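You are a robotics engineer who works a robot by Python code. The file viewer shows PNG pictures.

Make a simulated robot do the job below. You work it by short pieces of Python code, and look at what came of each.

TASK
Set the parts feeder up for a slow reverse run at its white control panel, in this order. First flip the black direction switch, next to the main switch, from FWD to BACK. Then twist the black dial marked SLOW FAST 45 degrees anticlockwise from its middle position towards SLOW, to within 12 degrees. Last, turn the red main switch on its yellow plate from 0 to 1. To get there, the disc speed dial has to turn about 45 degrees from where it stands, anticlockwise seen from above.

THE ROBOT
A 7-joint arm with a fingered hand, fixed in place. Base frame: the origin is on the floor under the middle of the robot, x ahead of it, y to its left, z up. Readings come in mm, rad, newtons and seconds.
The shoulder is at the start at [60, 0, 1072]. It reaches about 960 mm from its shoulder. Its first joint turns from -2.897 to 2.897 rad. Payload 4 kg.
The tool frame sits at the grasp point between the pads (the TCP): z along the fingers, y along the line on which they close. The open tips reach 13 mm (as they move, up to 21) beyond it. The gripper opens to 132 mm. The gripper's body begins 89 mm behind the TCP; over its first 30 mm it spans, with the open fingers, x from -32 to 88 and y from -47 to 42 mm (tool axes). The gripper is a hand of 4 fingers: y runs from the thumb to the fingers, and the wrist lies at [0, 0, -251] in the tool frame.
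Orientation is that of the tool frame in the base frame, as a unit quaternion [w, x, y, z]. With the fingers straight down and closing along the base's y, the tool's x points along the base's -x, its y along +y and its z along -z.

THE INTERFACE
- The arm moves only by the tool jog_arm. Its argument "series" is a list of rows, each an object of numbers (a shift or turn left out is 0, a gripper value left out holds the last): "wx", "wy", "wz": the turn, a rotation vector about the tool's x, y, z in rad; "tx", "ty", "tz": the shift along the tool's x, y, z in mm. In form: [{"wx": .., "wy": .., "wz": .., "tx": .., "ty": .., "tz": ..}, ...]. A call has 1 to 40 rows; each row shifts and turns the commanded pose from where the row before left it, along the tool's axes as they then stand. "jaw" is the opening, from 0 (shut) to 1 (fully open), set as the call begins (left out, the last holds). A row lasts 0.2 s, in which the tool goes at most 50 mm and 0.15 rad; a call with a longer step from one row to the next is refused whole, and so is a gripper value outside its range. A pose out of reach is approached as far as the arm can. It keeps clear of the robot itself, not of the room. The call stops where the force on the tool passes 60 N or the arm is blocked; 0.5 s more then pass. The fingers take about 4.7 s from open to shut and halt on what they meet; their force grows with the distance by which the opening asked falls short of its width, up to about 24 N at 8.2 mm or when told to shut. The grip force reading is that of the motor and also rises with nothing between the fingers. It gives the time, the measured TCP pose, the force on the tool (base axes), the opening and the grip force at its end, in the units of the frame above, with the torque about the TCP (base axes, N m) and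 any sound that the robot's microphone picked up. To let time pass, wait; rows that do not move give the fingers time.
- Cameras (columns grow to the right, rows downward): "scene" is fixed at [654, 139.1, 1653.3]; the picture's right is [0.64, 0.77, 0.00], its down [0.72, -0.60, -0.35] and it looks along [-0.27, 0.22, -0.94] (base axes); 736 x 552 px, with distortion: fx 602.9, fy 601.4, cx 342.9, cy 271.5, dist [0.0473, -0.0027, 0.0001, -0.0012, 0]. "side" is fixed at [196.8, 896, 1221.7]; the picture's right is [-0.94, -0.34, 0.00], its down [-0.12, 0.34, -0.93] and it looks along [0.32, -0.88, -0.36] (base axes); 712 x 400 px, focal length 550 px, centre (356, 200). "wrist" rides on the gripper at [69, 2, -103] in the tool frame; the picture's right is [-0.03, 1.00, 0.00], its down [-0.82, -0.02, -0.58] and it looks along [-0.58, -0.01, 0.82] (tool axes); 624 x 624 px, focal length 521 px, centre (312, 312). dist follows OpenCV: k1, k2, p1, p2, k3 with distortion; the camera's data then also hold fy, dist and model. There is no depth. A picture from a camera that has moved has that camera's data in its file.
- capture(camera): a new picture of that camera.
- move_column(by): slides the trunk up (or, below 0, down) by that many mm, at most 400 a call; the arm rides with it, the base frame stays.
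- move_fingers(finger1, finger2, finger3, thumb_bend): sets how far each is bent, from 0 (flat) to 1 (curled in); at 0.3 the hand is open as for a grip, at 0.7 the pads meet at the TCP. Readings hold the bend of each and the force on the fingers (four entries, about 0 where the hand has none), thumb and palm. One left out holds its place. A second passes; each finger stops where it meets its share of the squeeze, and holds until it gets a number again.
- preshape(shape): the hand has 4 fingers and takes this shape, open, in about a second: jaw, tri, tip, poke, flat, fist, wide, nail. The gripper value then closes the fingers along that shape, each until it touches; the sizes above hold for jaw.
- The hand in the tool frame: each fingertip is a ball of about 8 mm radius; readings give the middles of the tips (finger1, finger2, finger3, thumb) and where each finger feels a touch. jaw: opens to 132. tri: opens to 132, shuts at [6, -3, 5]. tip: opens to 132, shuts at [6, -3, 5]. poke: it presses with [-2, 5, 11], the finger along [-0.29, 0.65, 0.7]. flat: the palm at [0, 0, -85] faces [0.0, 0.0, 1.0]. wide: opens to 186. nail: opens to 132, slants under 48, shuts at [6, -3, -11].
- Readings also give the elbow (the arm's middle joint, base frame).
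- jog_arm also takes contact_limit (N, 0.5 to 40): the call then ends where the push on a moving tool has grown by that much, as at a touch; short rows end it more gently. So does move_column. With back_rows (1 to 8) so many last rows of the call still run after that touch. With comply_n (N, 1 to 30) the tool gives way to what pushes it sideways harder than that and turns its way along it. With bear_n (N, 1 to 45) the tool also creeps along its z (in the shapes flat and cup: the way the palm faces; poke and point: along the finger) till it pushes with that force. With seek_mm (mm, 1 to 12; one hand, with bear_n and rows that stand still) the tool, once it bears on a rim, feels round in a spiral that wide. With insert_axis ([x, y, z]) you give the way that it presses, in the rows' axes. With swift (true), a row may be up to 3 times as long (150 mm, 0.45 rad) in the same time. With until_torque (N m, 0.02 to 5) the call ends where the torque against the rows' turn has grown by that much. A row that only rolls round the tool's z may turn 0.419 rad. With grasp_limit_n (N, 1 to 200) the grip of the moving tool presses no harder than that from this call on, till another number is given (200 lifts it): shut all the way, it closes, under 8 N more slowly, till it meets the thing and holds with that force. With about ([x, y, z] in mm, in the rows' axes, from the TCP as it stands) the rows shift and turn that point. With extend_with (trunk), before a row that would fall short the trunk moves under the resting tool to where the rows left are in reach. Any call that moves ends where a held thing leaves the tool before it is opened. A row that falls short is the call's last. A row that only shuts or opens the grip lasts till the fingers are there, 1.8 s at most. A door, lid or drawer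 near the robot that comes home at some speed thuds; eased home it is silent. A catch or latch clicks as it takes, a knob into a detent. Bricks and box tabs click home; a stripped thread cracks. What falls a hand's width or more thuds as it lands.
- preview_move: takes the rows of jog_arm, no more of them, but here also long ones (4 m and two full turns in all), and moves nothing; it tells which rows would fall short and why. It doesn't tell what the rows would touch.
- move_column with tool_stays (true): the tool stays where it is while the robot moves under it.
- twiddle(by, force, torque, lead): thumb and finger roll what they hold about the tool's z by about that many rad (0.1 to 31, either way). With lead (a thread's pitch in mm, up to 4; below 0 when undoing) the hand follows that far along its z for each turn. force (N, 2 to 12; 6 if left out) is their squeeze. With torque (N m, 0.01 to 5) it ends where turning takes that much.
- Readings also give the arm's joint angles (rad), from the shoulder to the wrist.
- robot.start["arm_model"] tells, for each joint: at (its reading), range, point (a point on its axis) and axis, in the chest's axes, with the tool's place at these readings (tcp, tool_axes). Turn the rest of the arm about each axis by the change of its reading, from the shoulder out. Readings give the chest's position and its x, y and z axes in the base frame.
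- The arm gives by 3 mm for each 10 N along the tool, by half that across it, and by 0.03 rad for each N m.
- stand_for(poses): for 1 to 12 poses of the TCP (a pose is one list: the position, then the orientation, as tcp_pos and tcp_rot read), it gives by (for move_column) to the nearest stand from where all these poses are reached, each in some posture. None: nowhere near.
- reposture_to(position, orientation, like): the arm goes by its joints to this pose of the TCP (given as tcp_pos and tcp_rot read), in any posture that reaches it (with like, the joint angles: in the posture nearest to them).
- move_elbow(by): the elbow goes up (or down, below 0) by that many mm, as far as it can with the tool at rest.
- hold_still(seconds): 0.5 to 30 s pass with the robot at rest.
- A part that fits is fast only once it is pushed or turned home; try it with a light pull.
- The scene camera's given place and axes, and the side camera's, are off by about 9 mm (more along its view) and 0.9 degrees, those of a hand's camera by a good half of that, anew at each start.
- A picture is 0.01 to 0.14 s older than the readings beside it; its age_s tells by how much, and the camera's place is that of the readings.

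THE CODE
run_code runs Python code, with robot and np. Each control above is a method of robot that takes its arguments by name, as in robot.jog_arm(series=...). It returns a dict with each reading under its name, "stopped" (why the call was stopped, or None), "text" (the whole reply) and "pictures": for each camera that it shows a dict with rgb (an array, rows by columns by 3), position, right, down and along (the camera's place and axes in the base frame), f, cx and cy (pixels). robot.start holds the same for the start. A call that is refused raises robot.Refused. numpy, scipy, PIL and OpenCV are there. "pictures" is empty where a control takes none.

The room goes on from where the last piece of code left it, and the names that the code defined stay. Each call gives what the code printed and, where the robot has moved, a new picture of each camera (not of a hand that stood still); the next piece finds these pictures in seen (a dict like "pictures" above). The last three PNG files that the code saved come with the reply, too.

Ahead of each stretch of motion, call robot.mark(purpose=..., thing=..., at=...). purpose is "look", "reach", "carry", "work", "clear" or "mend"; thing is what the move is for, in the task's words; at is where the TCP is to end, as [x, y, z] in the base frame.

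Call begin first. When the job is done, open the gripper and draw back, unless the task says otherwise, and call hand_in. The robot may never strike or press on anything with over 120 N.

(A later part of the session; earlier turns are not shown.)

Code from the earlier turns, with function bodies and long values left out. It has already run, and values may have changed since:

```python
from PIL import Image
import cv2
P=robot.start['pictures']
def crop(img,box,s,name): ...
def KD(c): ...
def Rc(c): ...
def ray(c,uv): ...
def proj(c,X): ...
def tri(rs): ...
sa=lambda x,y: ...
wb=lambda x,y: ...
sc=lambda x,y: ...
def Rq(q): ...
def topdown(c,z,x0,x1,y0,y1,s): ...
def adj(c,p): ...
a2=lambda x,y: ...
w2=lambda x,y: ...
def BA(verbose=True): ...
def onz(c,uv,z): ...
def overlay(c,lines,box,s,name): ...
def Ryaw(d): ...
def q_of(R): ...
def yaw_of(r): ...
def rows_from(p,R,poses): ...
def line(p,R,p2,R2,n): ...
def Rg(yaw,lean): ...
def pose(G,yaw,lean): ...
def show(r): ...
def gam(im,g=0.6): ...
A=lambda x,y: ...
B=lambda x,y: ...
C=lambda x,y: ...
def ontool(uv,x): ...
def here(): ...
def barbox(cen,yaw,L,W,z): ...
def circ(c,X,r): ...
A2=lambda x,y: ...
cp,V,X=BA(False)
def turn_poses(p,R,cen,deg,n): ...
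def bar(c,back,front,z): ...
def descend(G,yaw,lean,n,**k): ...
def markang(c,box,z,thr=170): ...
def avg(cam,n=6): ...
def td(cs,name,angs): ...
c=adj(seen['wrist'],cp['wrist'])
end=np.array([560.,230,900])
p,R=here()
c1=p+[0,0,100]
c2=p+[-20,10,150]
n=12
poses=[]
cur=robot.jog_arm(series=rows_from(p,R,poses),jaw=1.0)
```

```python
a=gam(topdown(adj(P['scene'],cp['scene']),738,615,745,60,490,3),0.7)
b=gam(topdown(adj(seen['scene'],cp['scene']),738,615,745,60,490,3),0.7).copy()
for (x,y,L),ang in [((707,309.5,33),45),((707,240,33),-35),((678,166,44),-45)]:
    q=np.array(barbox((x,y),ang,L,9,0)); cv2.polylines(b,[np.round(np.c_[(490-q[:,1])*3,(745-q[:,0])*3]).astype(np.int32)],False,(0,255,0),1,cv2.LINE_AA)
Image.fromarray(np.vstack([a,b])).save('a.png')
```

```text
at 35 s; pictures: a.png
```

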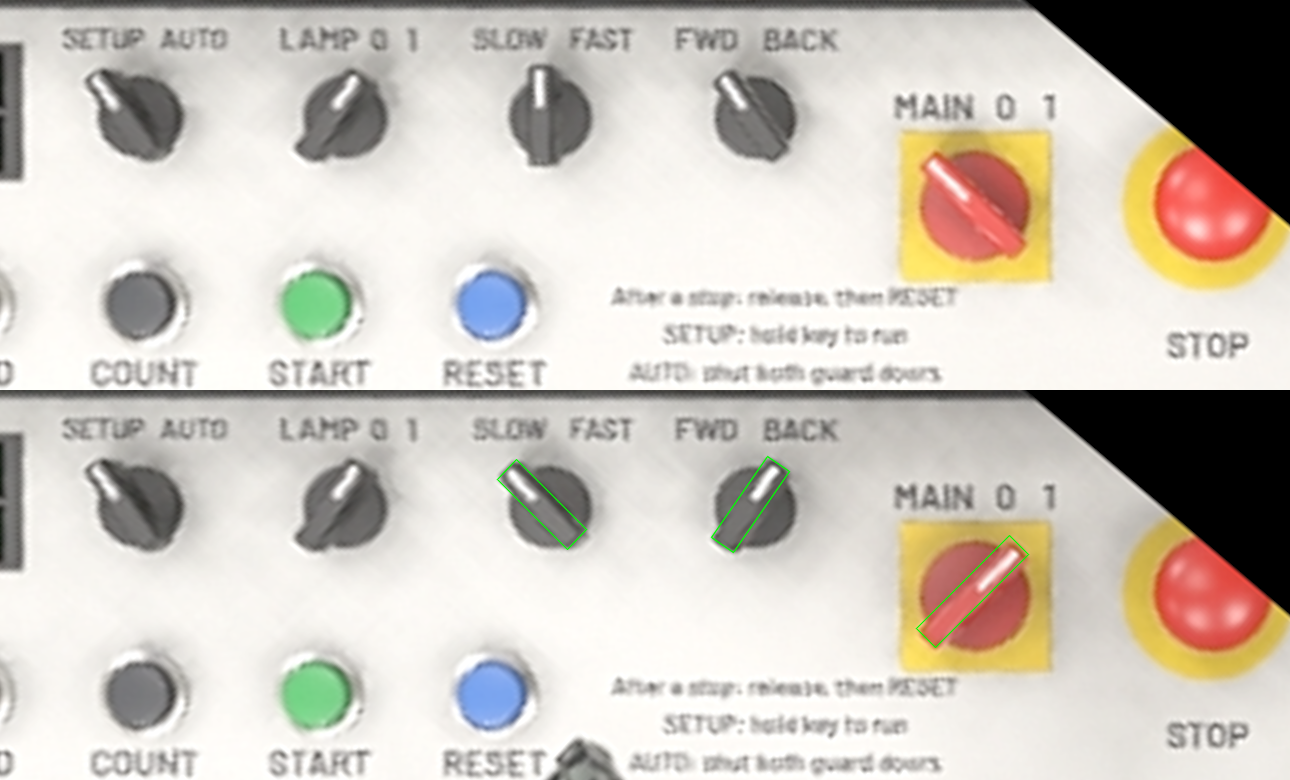

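Request:
hand_in()

```text
Handed in.
```

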